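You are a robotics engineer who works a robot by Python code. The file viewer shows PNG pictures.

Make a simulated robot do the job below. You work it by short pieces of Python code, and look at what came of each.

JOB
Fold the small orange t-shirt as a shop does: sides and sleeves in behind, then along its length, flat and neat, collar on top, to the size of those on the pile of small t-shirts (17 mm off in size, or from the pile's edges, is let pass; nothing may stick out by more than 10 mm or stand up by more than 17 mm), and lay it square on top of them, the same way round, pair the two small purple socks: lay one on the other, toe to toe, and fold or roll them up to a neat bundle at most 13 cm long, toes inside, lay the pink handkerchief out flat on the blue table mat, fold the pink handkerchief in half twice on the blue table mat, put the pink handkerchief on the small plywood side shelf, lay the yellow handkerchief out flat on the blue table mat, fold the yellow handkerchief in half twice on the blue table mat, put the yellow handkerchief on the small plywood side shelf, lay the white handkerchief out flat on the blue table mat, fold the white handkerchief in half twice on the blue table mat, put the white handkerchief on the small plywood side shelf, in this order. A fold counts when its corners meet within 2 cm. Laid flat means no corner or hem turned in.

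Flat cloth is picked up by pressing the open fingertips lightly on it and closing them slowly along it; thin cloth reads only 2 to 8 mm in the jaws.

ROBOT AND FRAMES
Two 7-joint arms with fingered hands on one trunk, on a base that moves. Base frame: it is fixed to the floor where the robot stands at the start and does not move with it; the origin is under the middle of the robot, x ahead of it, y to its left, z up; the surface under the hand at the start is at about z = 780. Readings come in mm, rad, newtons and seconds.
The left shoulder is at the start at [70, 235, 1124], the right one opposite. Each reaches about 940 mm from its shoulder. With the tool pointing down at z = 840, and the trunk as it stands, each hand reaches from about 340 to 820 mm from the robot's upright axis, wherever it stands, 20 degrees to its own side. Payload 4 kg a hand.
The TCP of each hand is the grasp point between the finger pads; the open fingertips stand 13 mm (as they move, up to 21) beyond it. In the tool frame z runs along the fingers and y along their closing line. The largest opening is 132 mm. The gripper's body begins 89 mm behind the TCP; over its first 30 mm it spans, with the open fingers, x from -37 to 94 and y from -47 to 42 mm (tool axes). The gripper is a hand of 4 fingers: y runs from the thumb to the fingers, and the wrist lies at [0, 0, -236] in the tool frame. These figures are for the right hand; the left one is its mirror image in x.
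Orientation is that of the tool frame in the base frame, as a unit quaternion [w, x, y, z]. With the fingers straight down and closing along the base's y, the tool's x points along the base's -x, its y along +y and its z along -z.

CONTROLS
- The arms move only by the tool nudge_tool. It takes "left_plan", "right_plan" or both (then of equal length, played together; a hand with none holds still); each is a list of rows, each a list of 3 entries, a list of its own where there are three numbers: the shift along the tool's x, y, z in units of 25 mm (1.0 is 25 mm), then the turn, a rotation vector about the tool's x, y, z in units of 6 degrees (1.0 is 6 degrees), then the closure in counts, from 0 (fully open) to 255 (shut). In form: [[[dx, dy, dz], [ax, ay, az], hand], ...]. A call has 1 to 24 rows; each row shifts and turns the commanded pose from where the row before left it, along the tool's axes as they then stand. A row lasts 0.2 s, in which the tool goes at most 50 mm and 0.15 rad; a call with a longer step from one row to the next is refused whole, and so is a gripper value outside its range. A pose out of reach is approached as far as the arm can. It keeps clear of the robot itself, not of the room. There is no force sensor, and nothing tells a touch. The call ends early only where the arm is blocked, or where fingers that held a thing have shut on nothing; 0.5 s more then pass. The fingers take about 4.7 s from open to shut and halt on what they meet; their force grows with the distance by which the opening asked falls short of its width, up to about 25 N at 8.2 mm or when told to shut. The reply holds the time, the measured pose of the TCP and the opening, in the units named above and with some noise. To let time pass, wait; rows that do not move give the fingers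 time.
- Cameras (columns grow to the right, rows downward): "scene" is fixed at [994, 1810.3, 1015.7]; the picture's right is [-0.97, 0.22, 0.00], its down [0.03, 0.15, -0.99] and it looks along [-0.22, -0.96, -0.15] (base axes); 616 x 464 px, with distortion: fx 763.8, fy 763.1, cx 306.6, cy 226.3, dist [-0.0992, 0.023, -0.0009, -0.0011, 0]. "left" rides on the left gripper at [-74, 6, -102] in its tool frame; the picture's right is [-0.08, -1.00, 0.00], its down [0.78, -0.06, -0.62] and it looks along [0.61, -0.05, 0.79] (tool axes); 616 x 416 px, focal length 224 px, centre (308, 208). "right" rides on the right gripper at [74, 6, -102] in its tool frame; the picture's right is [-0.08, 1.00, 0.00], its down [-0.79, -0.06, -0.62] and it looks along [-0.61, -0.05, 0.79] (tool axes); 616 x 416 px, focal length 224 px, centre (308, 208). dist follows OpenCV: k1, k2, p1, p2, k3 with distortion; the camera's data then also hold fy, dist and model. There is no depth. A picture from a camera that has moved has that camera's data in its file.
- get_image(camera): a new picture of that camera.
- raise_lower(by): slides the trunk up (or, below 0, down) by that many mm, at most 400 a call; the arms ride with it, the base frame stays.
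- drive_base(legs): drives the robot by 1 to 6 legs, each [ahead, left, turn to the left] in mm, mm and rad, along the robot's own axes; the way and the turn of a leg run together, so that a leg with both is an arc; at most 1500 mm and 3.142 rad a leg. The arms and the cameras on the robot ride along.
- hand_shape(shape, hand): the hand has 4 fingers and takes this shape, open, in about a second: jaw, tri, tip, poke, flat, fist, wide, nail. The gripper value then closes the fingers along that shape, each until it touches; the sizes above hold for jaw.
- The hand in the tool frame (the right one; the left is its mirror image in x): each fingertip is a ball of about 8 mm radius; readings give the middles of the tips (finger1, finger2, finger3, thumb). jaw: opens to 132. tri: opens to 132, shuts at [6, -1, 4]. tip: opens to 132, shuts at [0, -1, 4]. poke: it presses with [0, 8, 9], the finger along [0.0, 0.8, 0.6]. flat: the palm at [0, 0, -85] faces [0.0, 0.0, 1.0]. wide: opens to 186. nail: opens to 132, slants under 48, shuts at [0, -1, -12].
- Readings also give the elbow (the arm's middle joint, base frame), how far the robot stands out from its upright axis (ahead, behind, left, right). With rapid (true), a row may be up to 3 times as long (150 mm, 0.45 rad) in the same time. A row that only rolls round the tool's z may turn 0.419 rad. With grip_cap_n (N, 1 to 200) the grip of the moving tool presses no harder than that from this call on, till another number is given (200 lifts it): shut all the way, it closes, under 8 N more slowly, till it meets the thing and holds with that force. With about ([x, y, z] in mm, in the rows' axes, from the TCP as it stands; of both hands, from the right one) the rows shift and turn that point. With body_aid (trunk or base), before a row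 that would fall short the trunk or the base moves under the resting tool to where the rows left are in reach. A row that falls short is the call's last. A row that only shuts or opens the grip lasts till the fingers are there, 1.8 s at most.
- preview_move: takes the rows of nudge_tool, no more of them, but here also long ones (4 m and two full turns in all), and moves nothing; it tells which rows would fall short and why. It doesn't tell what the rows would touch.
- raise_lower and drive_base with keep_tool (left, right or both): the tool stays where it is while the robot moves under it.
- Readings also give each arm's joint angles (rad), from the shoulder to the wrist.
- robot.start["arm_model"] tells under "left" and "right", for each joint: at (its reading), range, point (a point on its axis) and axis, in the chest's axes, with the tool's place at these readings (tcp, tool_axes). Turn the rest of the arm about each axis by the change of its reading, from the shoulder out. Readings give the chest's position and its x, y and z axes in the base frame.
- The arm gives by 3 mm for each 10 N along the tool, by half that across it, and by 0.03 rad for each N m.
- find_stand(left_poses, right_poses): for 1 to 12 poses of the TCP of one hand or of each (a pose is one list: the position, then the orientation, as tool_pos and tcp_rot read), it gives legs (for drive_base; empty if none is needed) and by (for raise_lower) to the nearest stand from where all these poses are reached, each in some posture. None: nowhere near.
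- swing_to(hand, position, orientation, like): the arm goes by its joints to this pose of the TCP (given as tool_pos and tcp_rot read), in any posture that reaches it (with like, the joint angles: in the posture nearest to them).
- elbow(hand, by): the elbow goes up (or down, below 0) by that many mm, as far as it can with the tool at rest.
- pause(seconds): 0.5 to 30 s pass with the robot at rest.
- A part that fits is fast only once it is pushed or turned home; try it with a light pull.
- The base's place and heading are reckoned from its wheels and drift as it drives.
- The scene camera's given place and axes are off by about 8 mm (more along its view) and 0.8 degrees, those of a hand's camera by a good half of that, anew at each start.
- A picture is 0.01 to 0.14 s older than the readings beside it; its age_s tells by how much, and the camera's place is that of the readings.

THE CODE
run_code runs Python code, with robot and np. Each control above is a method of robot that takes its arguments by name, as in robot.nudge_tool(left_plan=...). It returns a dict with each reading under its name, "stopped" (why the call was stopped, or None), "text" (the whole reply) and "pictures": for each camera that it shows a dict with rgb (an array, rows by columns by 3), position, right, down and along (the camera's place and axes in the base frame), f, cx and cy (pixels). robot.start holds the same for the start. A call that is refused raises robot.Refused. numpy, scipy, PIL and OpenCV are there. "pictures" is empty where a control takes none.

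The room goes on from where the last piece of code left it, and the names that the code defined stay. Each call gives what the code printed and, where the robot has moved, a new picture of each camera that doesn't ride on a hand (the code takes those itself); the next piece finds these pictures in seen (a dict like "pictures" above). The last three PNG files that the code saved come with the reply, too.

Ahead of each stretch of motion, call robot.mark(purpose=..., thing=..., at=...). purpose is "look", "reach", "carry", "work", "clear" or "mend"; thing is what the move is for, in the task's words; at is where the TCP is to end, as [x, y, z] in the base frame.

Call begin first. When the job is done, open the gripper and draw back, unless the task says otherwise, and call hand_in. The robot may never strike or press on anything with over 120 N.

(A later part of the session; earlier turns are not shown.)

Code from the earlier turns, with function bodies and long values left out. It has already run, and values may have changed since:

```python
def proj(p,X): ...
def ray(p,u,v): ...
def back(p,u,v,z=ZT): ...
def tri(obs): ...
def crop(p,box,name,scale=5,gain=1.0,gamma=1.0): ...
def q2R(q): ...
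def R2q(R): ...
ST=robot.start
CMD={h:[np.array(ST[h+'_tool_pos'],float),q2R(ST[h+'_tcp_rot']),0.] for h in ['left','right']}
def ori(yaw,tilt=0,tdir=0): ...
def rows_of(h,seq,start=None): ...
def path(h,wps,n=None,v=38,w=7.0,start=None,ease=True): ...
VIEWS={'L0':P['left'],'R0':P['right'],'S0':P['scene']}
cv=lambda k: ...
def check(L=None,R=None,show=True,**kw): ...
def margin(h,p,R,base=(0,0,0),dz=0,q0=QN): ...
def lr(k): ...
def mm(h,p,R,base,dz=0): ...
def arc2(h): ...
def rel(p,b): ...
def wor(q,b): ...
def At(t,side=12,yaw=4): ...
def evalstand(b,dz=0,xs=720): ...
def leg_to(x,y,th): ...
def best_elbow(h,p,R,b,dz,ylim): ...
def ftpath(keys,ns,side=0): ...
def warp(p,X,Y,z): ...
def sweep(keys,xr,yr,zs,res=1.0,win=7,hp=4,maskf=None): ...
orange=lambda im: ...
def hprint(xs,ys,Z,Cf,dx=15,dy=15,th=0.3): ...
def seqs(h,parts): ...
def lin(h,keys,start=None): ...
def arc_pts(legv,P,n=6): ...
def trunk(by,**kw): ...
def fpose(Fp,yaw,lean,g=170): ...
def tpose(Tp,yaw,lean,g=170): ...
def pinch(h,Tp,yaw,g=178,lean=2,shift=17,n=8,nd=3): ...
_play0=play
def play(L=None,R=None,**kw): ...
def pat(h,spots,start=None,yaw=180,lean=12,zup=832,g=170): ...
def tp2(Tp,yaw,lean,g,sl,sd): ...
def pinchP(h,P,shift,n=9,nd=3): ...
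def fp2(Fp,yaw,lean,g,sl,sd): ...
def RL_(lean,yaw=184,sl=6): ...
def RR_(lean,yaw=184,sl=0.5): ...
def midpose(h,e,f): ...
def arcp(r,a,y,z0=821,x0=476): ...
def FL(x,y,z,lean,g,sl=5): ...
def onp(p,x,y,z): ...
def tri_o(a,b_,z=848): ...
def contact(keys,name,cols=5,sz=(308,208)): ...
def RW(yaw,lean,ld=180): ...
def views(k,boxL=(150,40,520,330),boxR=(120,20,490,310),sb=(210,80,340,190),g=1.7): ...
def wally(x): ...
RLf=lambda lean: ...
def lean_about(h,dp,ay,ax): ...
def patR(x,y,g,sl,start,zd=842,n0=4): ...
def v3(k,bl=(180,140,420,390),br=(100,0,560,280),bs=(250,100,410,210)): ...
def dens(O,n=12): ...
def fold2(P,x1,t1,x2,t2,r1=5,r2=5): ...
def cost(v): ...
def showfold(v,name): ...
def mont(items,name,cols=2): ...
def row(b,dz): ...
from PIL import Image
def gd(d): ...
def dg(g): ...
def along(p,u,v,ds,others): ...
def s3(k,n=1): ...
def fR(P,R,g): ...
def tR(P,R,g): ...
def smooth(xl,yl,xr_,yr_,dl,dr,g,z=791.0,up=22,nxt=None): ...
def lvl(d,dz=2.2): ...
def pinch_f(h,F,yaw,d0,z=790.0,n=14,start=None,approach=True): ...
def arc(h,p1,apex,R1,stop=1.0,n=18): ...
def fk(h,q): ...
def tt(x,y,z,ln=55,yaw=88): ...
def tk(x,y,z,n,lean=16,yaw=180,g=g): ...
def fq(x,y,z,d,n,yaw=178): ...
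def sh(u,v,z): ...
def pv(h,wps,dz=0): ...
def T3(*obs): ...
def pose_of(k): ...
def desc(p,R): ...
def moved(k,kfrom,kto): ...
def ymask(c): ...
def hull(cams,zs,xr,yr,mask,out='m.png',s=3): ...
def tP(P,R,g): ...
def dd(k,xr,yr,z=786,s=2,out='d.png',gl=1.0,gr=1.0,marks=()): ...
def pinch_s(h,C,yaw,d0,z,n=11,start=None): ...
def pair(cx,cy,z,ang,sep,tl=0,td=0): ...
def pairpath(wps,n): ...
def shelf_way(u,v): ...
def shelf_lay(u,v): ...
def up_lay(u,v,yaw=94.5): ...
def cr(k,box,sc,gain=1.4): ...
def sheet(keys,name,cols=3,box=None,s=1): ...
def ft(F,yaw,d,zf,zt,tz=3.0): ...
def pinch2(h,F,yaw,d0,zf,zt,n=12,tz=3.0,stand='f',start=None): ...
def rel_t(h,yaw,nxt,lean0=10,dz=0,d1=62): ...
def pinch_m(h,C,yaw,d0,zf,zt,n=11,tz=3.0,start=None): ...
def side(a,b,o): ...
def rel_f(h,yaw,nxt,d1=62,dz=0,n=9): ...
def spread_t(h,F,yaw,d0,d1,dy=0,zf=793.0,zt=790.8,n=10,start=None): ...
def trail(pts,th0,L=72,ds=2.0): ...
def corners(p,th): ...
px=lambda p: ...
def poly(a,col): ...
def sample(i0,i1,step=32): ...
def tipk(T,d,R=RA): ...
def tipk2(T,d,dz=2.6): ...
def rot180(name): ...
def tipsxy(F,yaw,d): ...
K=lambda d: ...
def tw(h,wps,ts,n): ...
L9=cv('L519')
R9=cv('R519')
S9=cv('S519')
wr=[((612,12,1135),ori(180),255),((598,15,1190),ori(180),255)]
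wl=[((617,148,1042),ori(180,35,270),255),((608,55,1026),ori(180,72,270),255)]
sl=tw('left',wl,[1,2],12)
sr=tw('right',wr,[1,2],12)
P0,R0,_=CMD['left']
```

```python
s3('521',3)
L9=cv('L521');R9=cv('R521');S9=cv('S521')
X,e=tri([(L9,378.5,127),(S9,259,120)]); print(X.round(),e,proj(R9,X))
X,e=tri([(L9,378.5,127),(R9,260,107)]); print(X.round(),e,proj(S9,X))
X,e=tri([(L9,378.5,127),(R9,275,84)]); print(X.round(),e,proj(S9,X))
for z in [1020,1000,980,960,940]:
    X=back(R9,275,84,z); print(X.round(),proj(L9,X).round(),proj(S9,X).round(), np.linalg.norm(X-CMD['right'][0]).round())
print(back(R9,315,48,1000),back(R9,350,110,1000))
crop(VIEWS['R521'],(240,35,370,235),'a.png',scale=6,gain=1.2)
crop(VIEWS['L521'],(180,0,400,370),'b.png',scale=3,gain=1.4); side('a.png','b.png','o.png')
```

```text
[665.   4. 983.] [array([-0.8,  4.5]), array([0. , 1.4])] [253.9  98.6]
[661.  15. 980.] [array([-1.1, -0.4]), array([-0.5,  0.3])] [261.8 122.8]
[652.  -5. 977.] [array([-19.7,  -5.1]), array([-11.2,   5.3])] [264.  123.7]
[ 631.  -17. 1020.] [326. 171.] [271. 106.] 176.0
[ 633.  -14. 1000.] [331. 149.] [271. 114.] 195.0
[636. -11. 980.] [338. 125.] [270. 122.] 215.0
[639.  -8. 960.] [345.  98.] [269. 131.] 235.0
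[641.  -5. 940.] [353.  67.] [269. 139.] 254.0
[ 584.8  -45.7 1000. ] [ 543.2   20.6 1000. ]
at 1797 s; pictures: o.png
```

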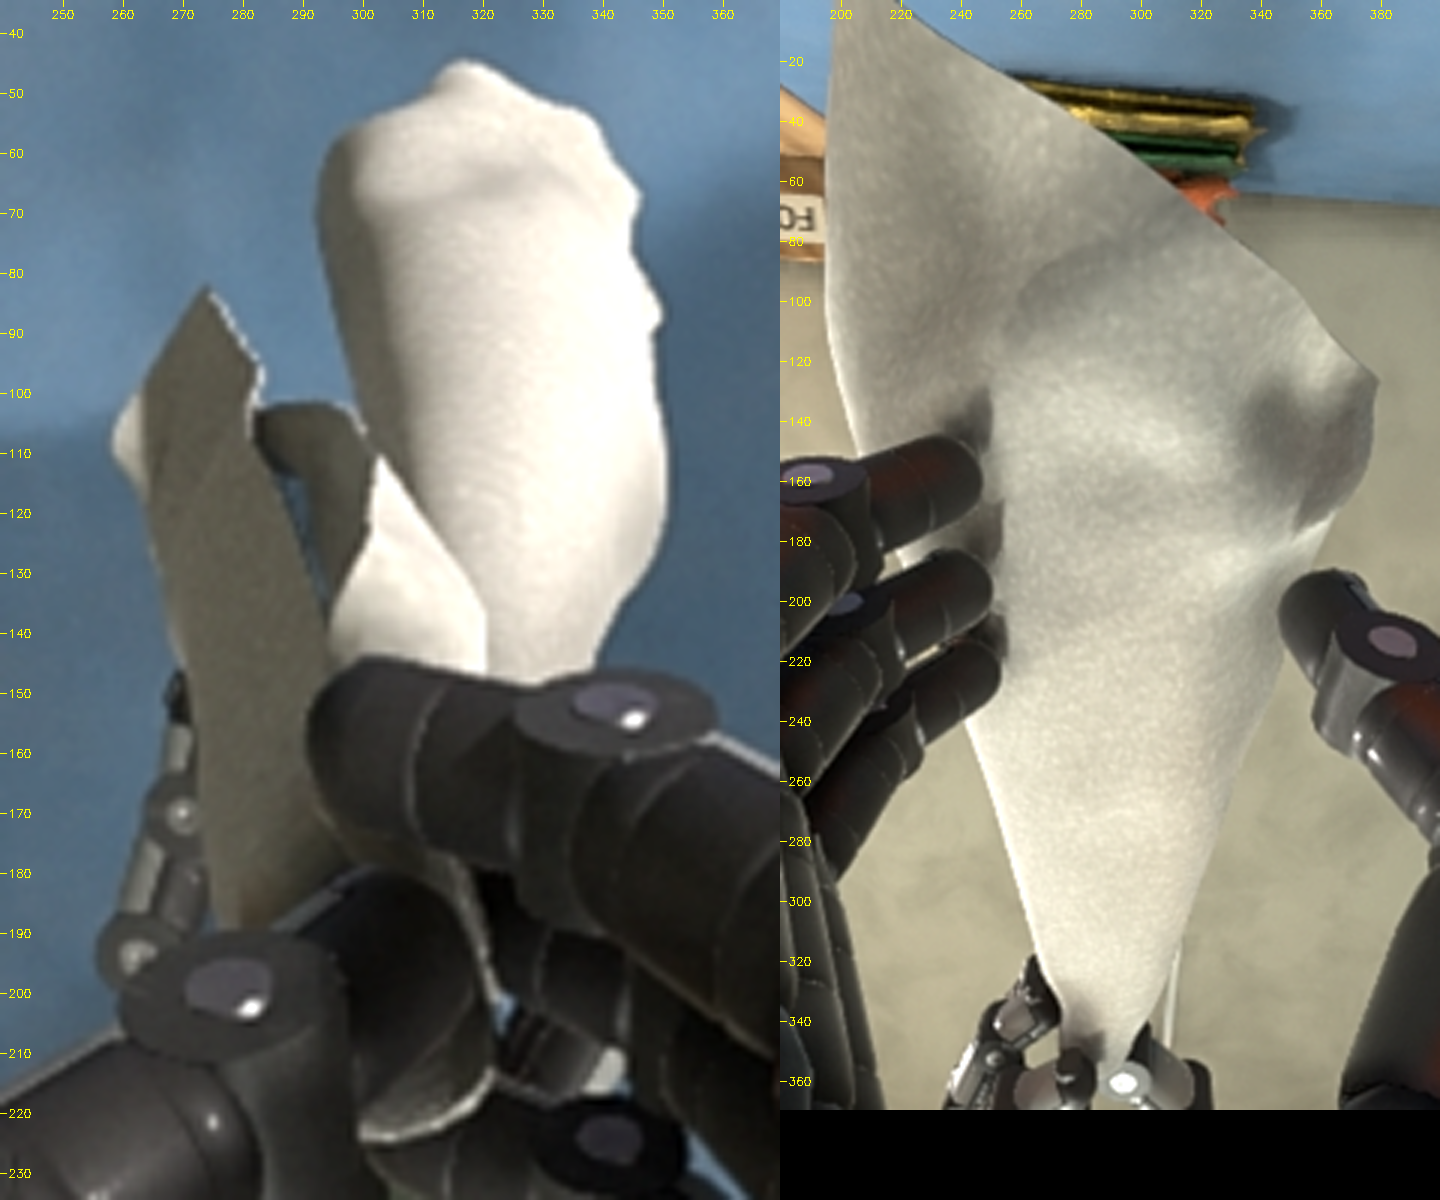

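```python
robot.mark(purpose='reach',thing='white handkerchief',at=[590,215,965])
sl=path('left',[((604,140,1010),ori(180,70,270),gd(70)),((590,215,965),ori(180,62,270),gd(65))],n=11)
sr=tw('right',[((598,12,1190),ori(172),255),((595,10,1185),ori(95),255)],[0.25,1],13)
print(check(L=sl+[sl[-1]]*2,R=sr,show=False))
play(L=sl,R=sr,quiet=True)
s3('522',1); lr('522'); crop(VIEWS['S522'],(215,0,365,200),'s.png',scale=5,gain=1.3); print(ST['left_width'],ST['right_width'])
```

```text
True
46.9 0.0
at 1803 s; pictures: scene, lr.png, s.png
```

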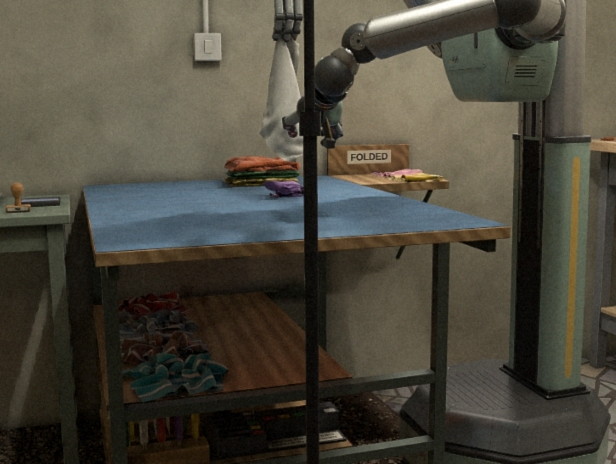

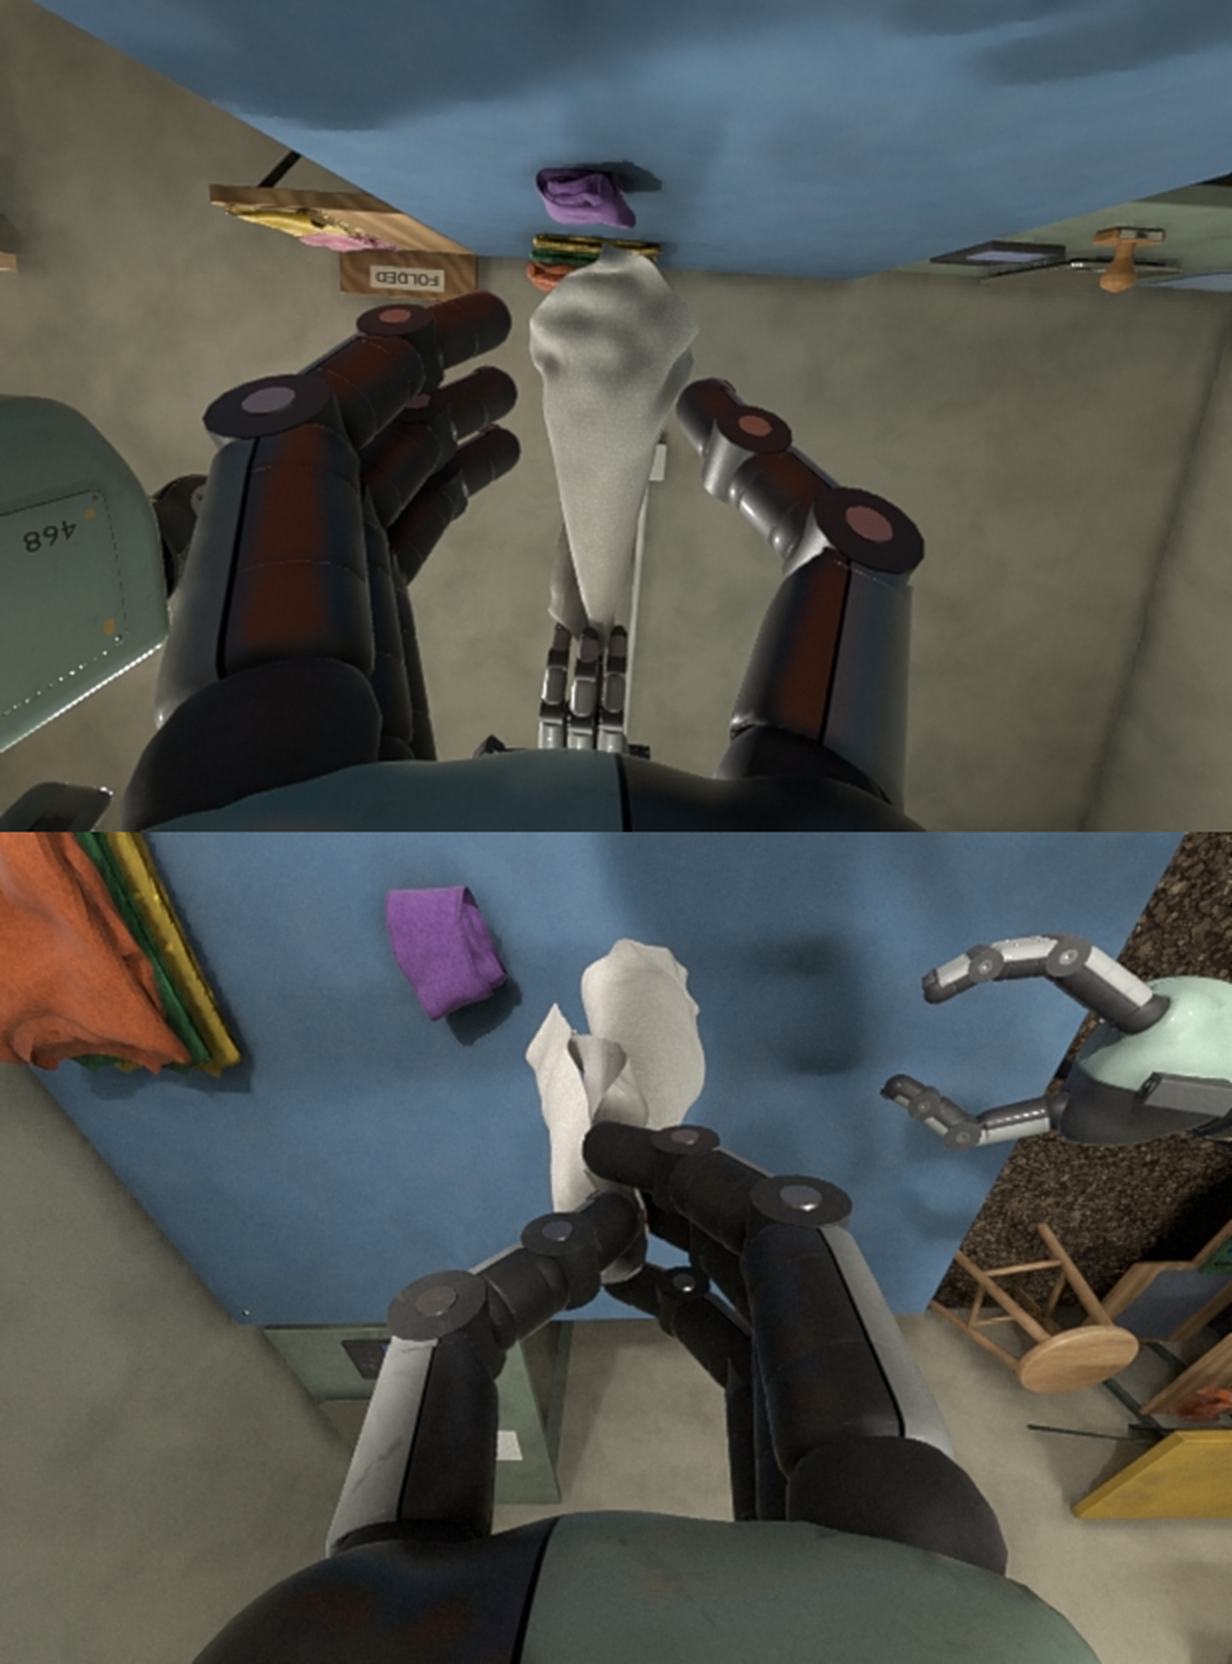

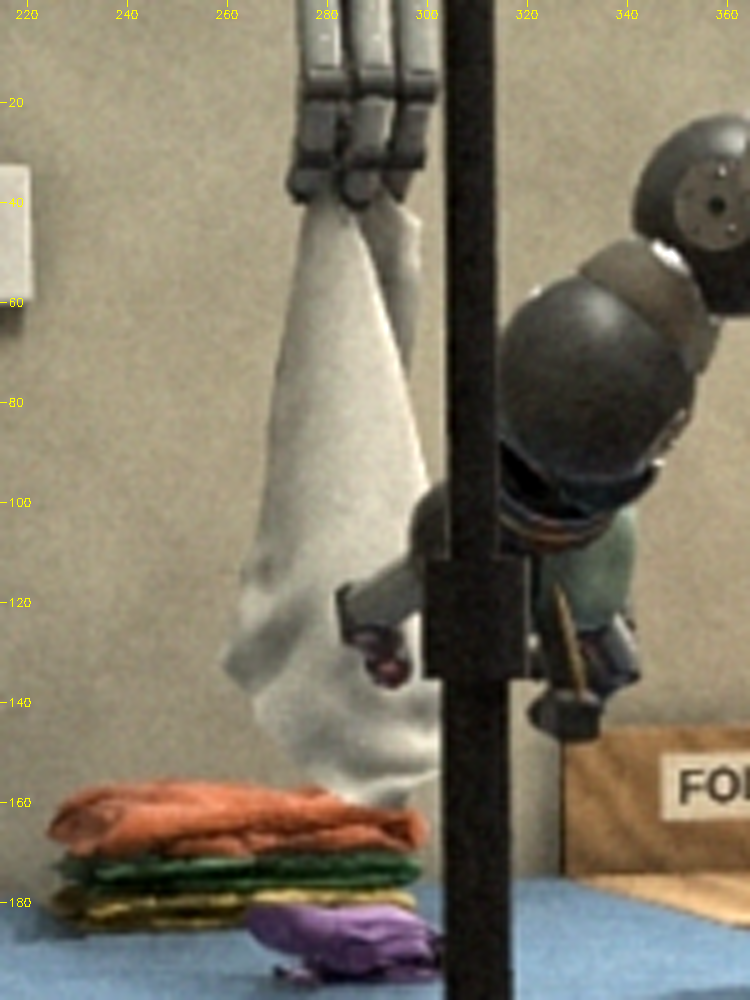

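```python
robot.mark(purpose='reach',thing='white handkerchief',at=[595,10,1185])
print([ (y,mm('right',(595,10,1185),ori(y),(-7.8,25.6,0.033),dz=0)) for y in (60,40,20,10,0,-10)])
sr=tw('right',[((595,10,1185),ori(20),255)],[1],11)
print(check(R=sr,show=False))
play(R=sr,quiet=True)
s3('523',1); lr('523'); crop(VIEWS['S523'],(215,0,365,200),'s.png',scale=5,gain=1.3); print(ST['left_width'],ST['right_width'],ST['right_joint angles'])
```

```text
[(60, 0.14), (40, 0.14), (20, 0.14), (10, 0.14), (0, 0.14), (-10, 0.17)]
True
46.9 0.0 [2.457, -0.086, -2.351, 1.121, -1.297, 1.127, 2.248]
at 1806 s; pictures: scene, lr.png, s.png
```

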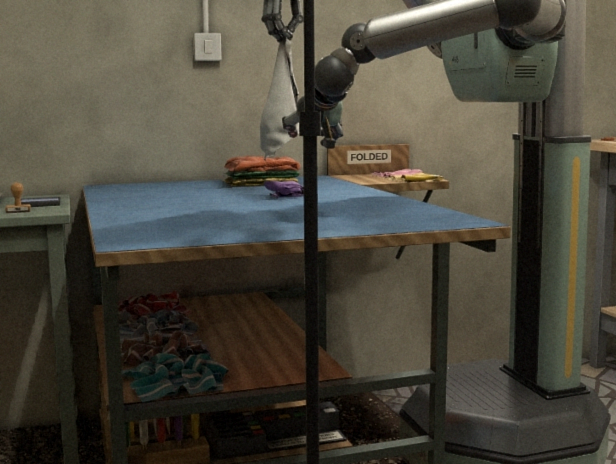

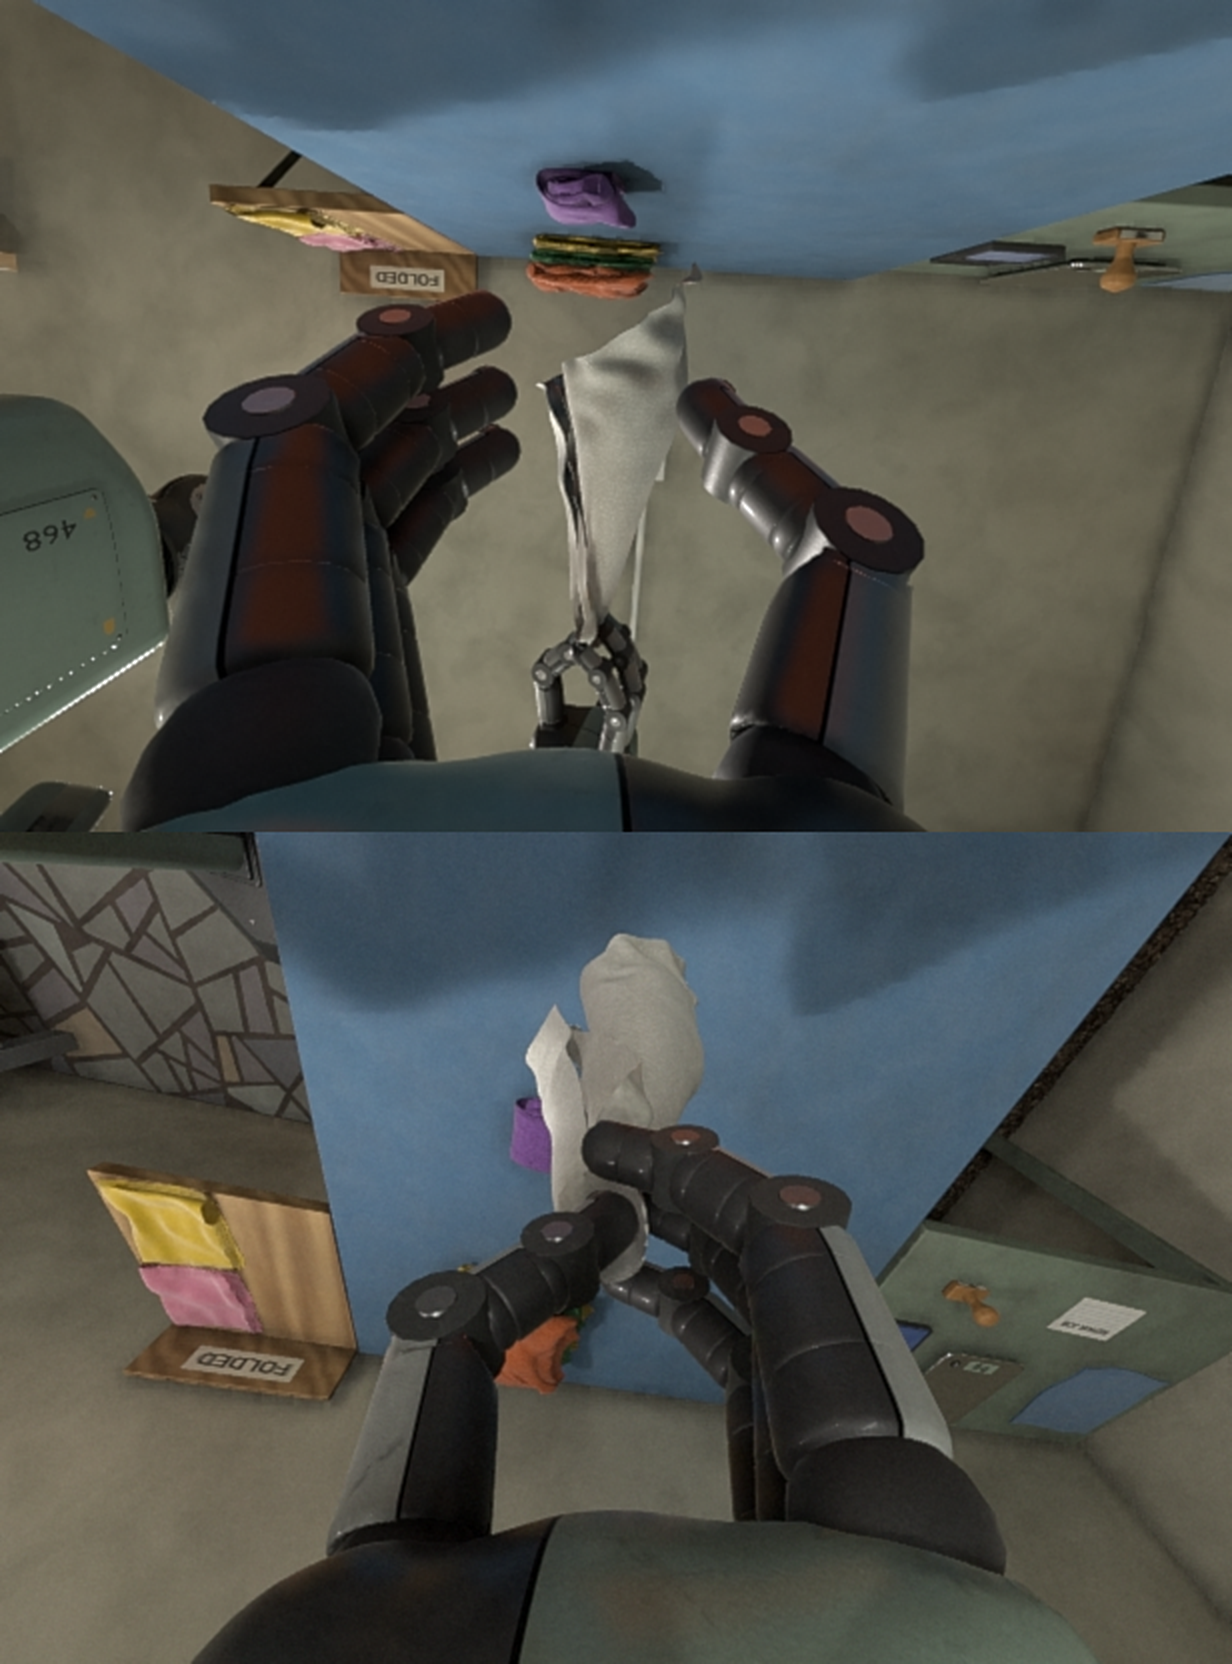

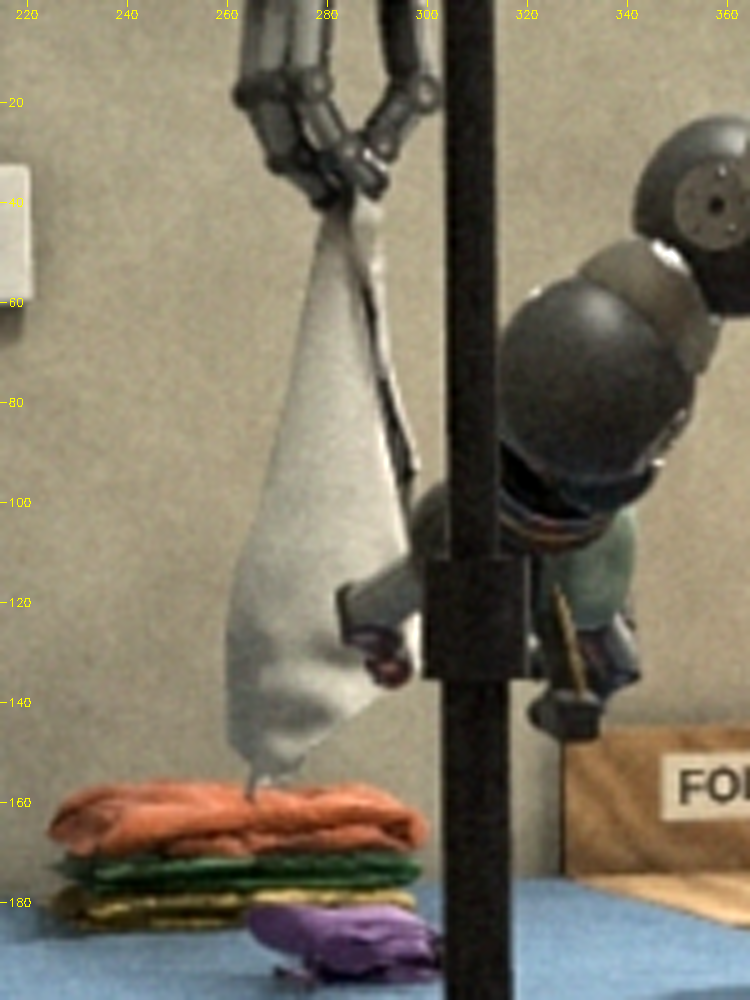

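```python
s3('523',4)
a=VIEWS['L523']['rgb'][120:335,250:365].astype(np.float32)
crop(VIEWS['L523'],(250,120,365,335),'a.png',scale=6,gain=1.4)
crop(VIEWS['R523'],(250,40,365,235),'b.png',scale=6,gain=1.4); side('a.png','b.png','o.png')
L9=cv('L523');R9=cv('R523');S9=cv('S523')
for a,b in [((268.5,192),(278,87)),((268.5,192),(263,110)),((282,181),(292,75)),((282,181),(310,51)),((347,132),(350,85)),((281,188),(288,99))]:
    X,e=tri([(L9,*a),(R9,*b)]); print(a,b,X.round(),e,proj(S9,X).round(),np.linalg.norm(X-CMD['right'][0]).round())
```

```text
(268.5, 192) (278, 87) [549.  19. 980.] [array([2.2, 0. ]), array([-2.4, -1.2])] [308. 122.] 211.0
(268.5, 192) (263, 110) [540. -13. 983.] [array([-0.7,  0. ]), array([0.8, 0.4])] [308. 120.] 210.0
(282, 181) (292, 75) [565.  33. 962.] [array([-0.1, -0. ]), array([0.1, 0.1])] [303. 130.] 226.0
(282, 181) (310, 51) [574.  65. 960.] [array([4.8, 0.4]), array([-4.5, -2.2])] [302. 131.] 232.0
(347, 132) (350, 85) [651.  36. 893.] [array([2.8, 0.7]), array([-2.3, -0.4])] [268. 160.] 299.0
(281, 188) (288, 99) [564.   7. 974.] [array([1.6, 0.1]), array([-1.7, -0.7])] [300. 124.] 213.0
at 1806 s; pictures: o.png
```

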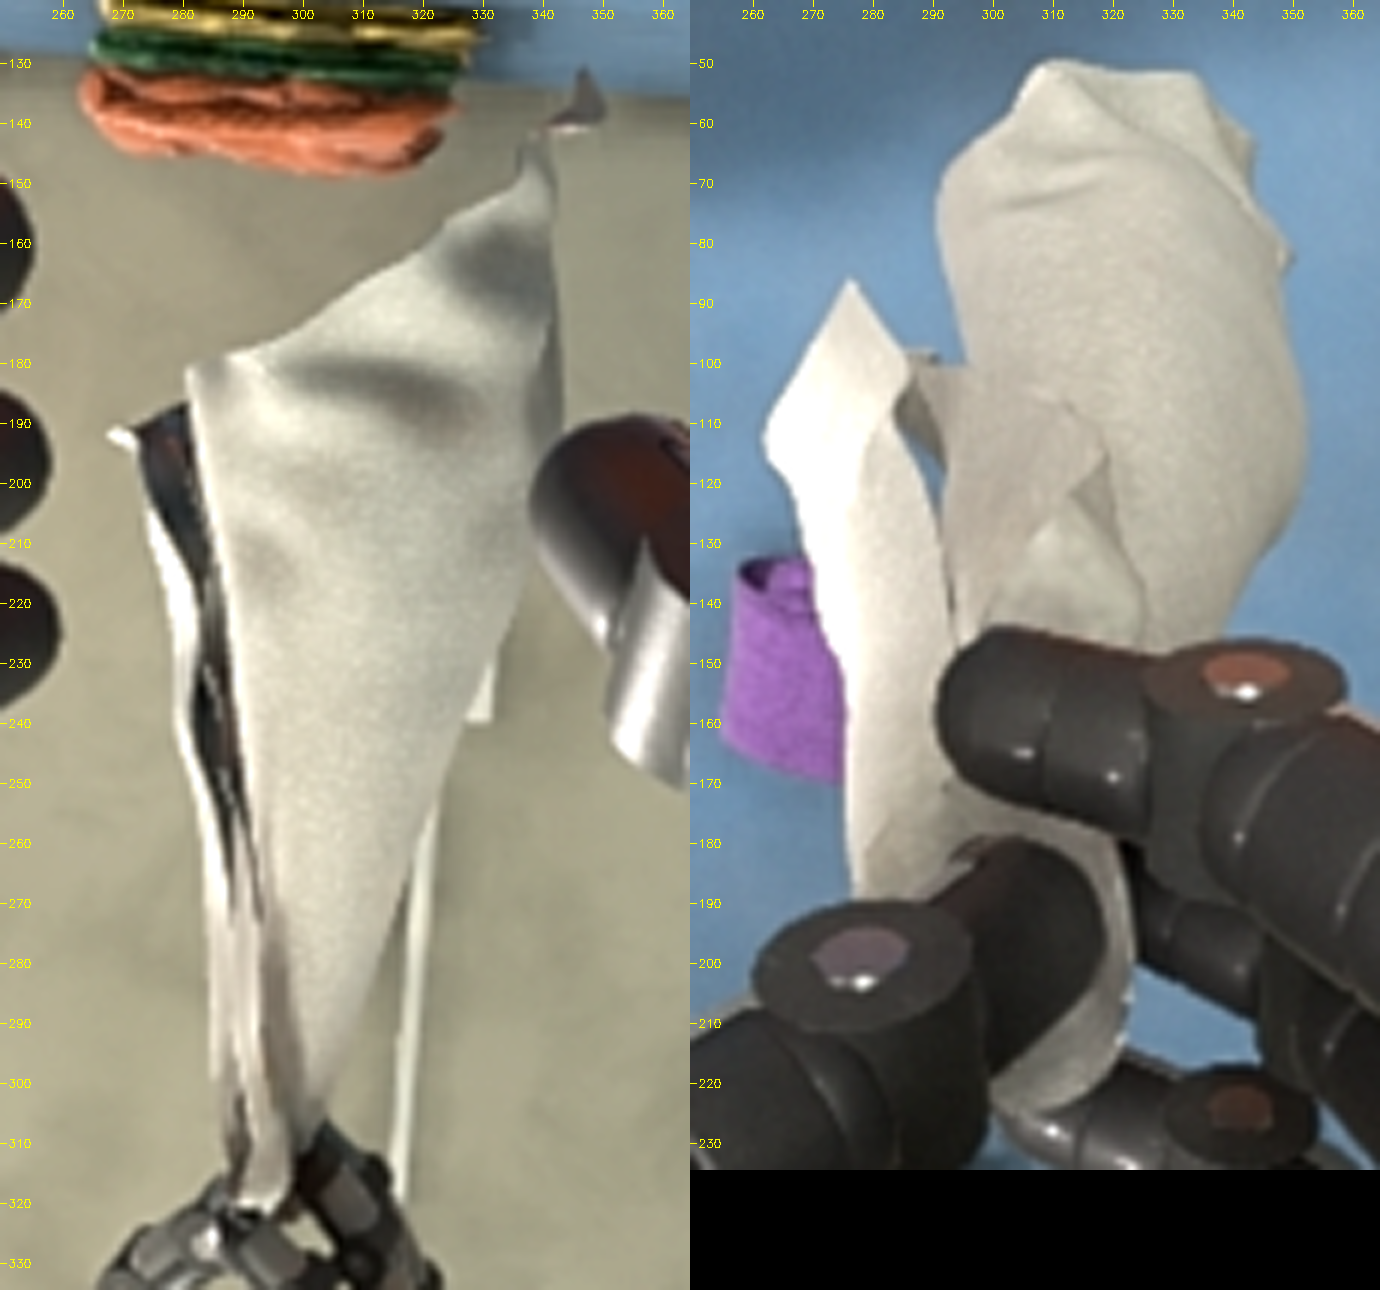

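```python
BS=(-7.8,25.6,0.033); qn=np.array(ST['right_joint angles'])
for ph in (0,30,45,60,90,120):
    for yw in (ph+180,ph):
        m,q,el=margin('right',(575,5,1180),ori(yw,72,ph),base=BS,dz=0)
        print(ph,yw,round(m,2),q.round(2),el.round())
for k in sorted([k for k in VIEWS if k.startswith('R4') or k.startswith('R50')])[-110:]:
    st=VIEWS[k]['st']; p=np.array(st['right_tool_pos'])
    if p[2]>1100:
        R=q2R(st['right_tcp_rot']).as_matrix(); print(k,p.round(),'y',R[:,1].round(2),'z',R[:,2].round(2))
```

```text
0 180 0.26 [ 2.7 -0.1 -2.2  2.3 -1.2 -0.5  0.7] [ 248. -154. 1510.]
0 0 -0.91 [ 1.9  0.6 -1.5  2.2 -1.5 -0.9  3. ] [ 382. -356. 1308.]
30 210 0.15 [ 1.6  0.8 -1.2  2.4 -1.1 -0.8 -0.8] [ 354. -428. 1221.]
30 30 0.15 [ 1.6  0.8 -1.2  2.4 -1.1 -0.8  2.4] [ 354. -428. 1221.]
45 225 0.22 [ 1.2  0.9 -0.8  2.3 -0.9 -0.5 -1.2] [ 320. -458. 1150.]
45 45 0.23 [ 1.1  0.7 -0.6  2.3 -1.1 -0.5  1.8] [ 333. -425. 1098.]
60 240 0.35 [ 1.6  1.1 -1.4  2.2 -0.5 -0.  -1.4] [ 285. -493. 1226.]
60 60 0.38 [ 1.   0.8 -0.5  2.1 -1.  -0.1  1.6] [ 319. -438. 1093.]
90 270 0.76 [ 1.7  0.9 -1.6  1.8 -0.4  0.7 -1.7] [ 318. -464. 1243.]
90 90 0.35 [ 1.2  0.8 -0.7  1.7 -1.1  0.5  1.1] [ 349. -422. 1139.]
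120 300 0.57 [ 1.9  0.6 -1.8  1.2 -0.7  1.4 -2.2] [ 388. -358. 1286.]
120 120 0.35 [ 1.9  0.5 -1.7  1.1 -1.1  1.5  0.6] [ 398. -332. 1288.]
R424 [ 594.   -0. 1185.] y [-1.  0.  0.] z [-0. -0. -1.]
R425 [ 594.   -0. 1185.] y [-1.  0.  0.] z [-0. -0. -1.]
R426 [ 597.    8. 1185.] y [-0.4  0.9 -0. ] z [-0. -0. -1.]
R427 [ 610.   -6. 1190.] y [-0.2  1.  -0. ] z [ 0.9  0.2 -0.3]
R428 [ 594.   10. 1199.] y [-1.   0.1 -0. ] z [ 0.1  0.9 -0.3]
R429 [ 565.   10. 1200.] y [-0.7 -0.7  0. ] z [-0.7  0.7 -0.3]
R429b [ 565.   10. 1200.] y [-0.7 -0.7  0. ] z [-0.7  0.7 -0.3]
R430 [ 565.   10. 1200.] y [-0.7 -0.7  0. ] z [-0.7  0.7 -0.3]
R431 [ 565.   10. 1200.] y [-0.7 -0.7  0. ] z [-0.7  0.7 -0.3]
R508 [ 597.    0. 1190.] y [-1.  0.  0.] z [ 0. -0. -1.]
at 1806 s; pictures: none, as the robot has not moved
```

```python
ims=[]
for k in ['425','426','427','428','430']:
    a=VIEWS['L'+k]['rgb'][60:400,200:420][::-1,::-1]; b=VIEWS['R'+k]['rgb'][0:340,200:420]
    ims.append(np.vstack([a,b]))
Image.fromarray(np.hstack(ims).astype(np.uint8)).resize((int(1100*1.5),int(680*1.5)),Image.LANCZOS).save('o.png')
```

```text
at 1806 s; pictures: o.png
```

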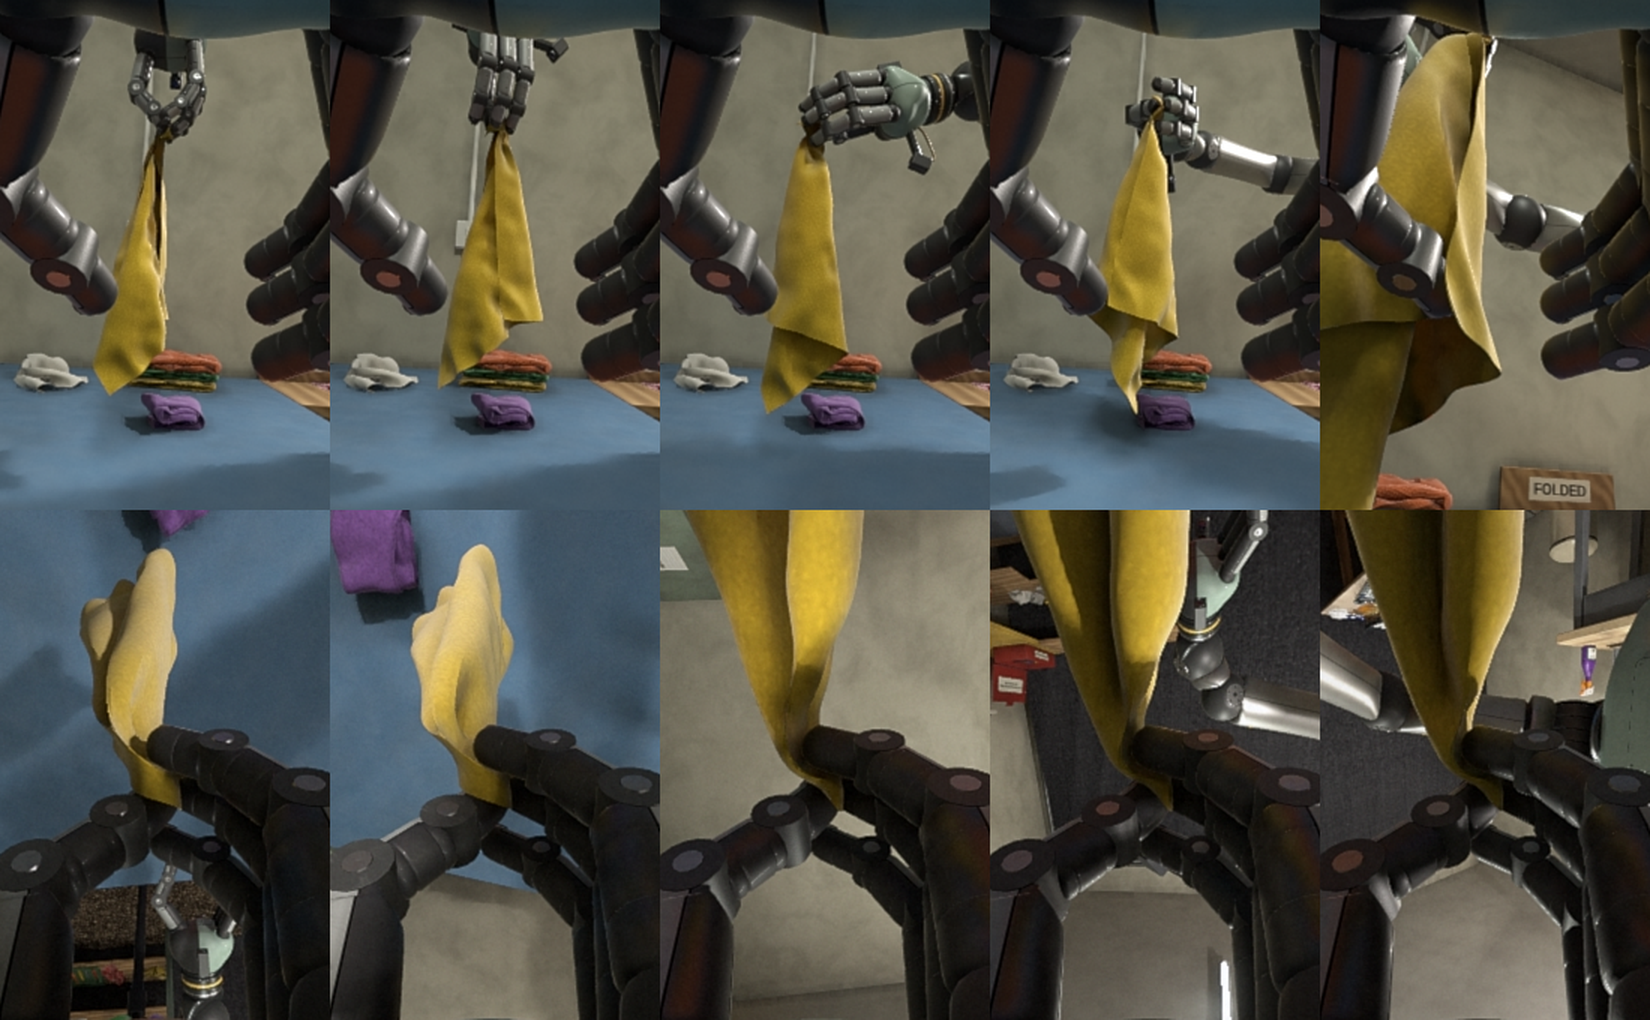

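```python
robot.mark(purpose='reach',thing='white handkerchief',at=[580,15,1190])
for ph,yw in ((100,20),(90,20),(90,35),(80,30)):
    m,q,el=margin('right',(580,15,1190),ori(yw,70,ph),base=BS,dz=0,q0=qn); print(ph,yw,round(m,2),q.round(2),el.round())
sr=tw('right',[((580,15,1190),ori(25,70,95),255)],[1],11)
print(check(R=sr,show=False))
play(R=sr,quiet=True)
s3('524',1); lr('524'); crop(VIEWS['S524'],(215,0,365,200),'s.png',scale=5,gain=1.3); print(ST['left_width'],ST['right_width'],ST['right_joint angles'])
```

```text
100 20 0.52 [ 1.6  0.7 -1.2  1.5 -0.9  0.9  2.5] [ 364. -414. 1219.]
90 20 0.46 [ 1.6  0.9 -1.2  1.7 -0.7  0.7  2.5] [ 339. -446. 1216.]
90 35 0.69 [ 1.6  0.9 -1.3  1.7 -0.7  0.7  2.3] [ 336. -448. 1223.]
80 30 0.58 [ 1.7  1.  -1.5  1.9 -0.5  0.5  2.4] [ 312. -470. 1242.]
True
46.9 0.0 [1.735, 0.874, -1.506, 1.669, -0.56, 0.82, 2.574]
at 1811 s; pictures: scene, lr.png, s.png
```

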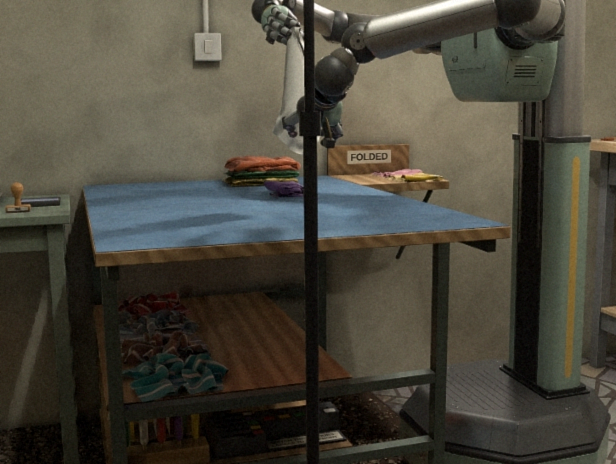

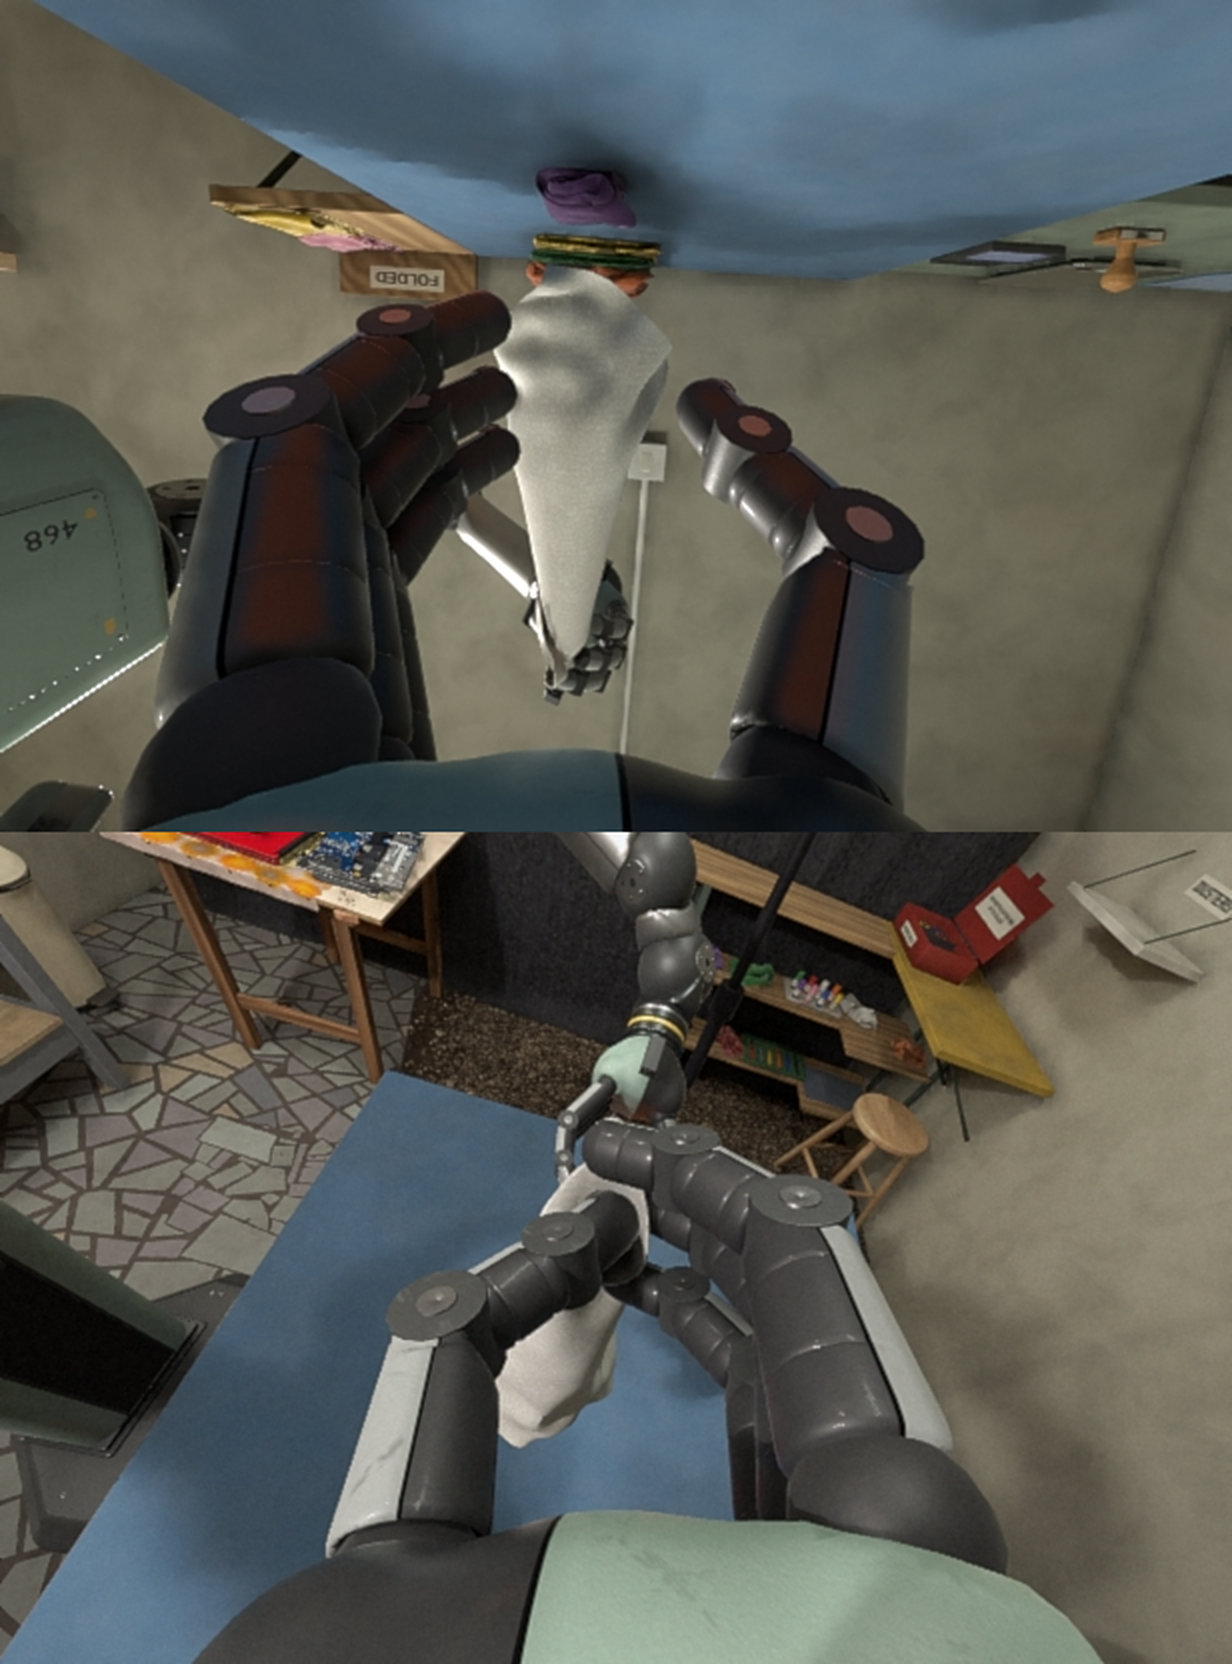

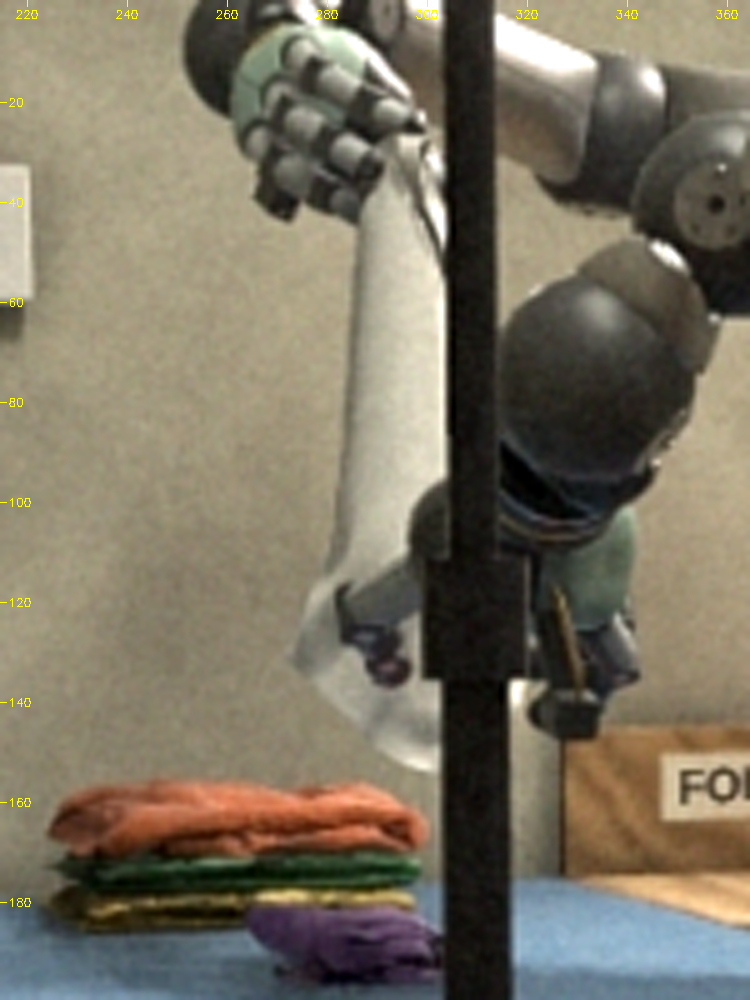

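```python
robot.mark(purpose='reach',thing='white handkerchief',at=[590,15,1195])
P0,R0,_=CMD['right']
N=9; sr=[(P0+np.array([10,0,5])*(i+1)/N,ori(25+180*(i+1)/N,70,95),255) for i in range(N)]
rows=rows_of('right',sr); print(np.round([r[1] for r in rows],2)[:2])
sr=[(P0,ori(25+175*(i+1)/N,70,95),255) for i in range(N)]
print(check(R=sr,show=False))
_play0(R=sr,quiet=True)
s3('525',1); lr('525'); crop(VIEWS['S525'],(215,0,365,200),'s.png',scale=5,gain=1.3); print(ST['left_width'],ST['right_width'],ST['right_joint angles'])
```

```text
[[ 0.   0.  -3.3]
 [ 0.  -0.  -3.3]]
True
46.9 0.0 [2.136, 0.812, -2.18, 1.691, 0.099, 0.866, -0.133]
at 1815 s; pictures: scene, lr.png, s.png
```

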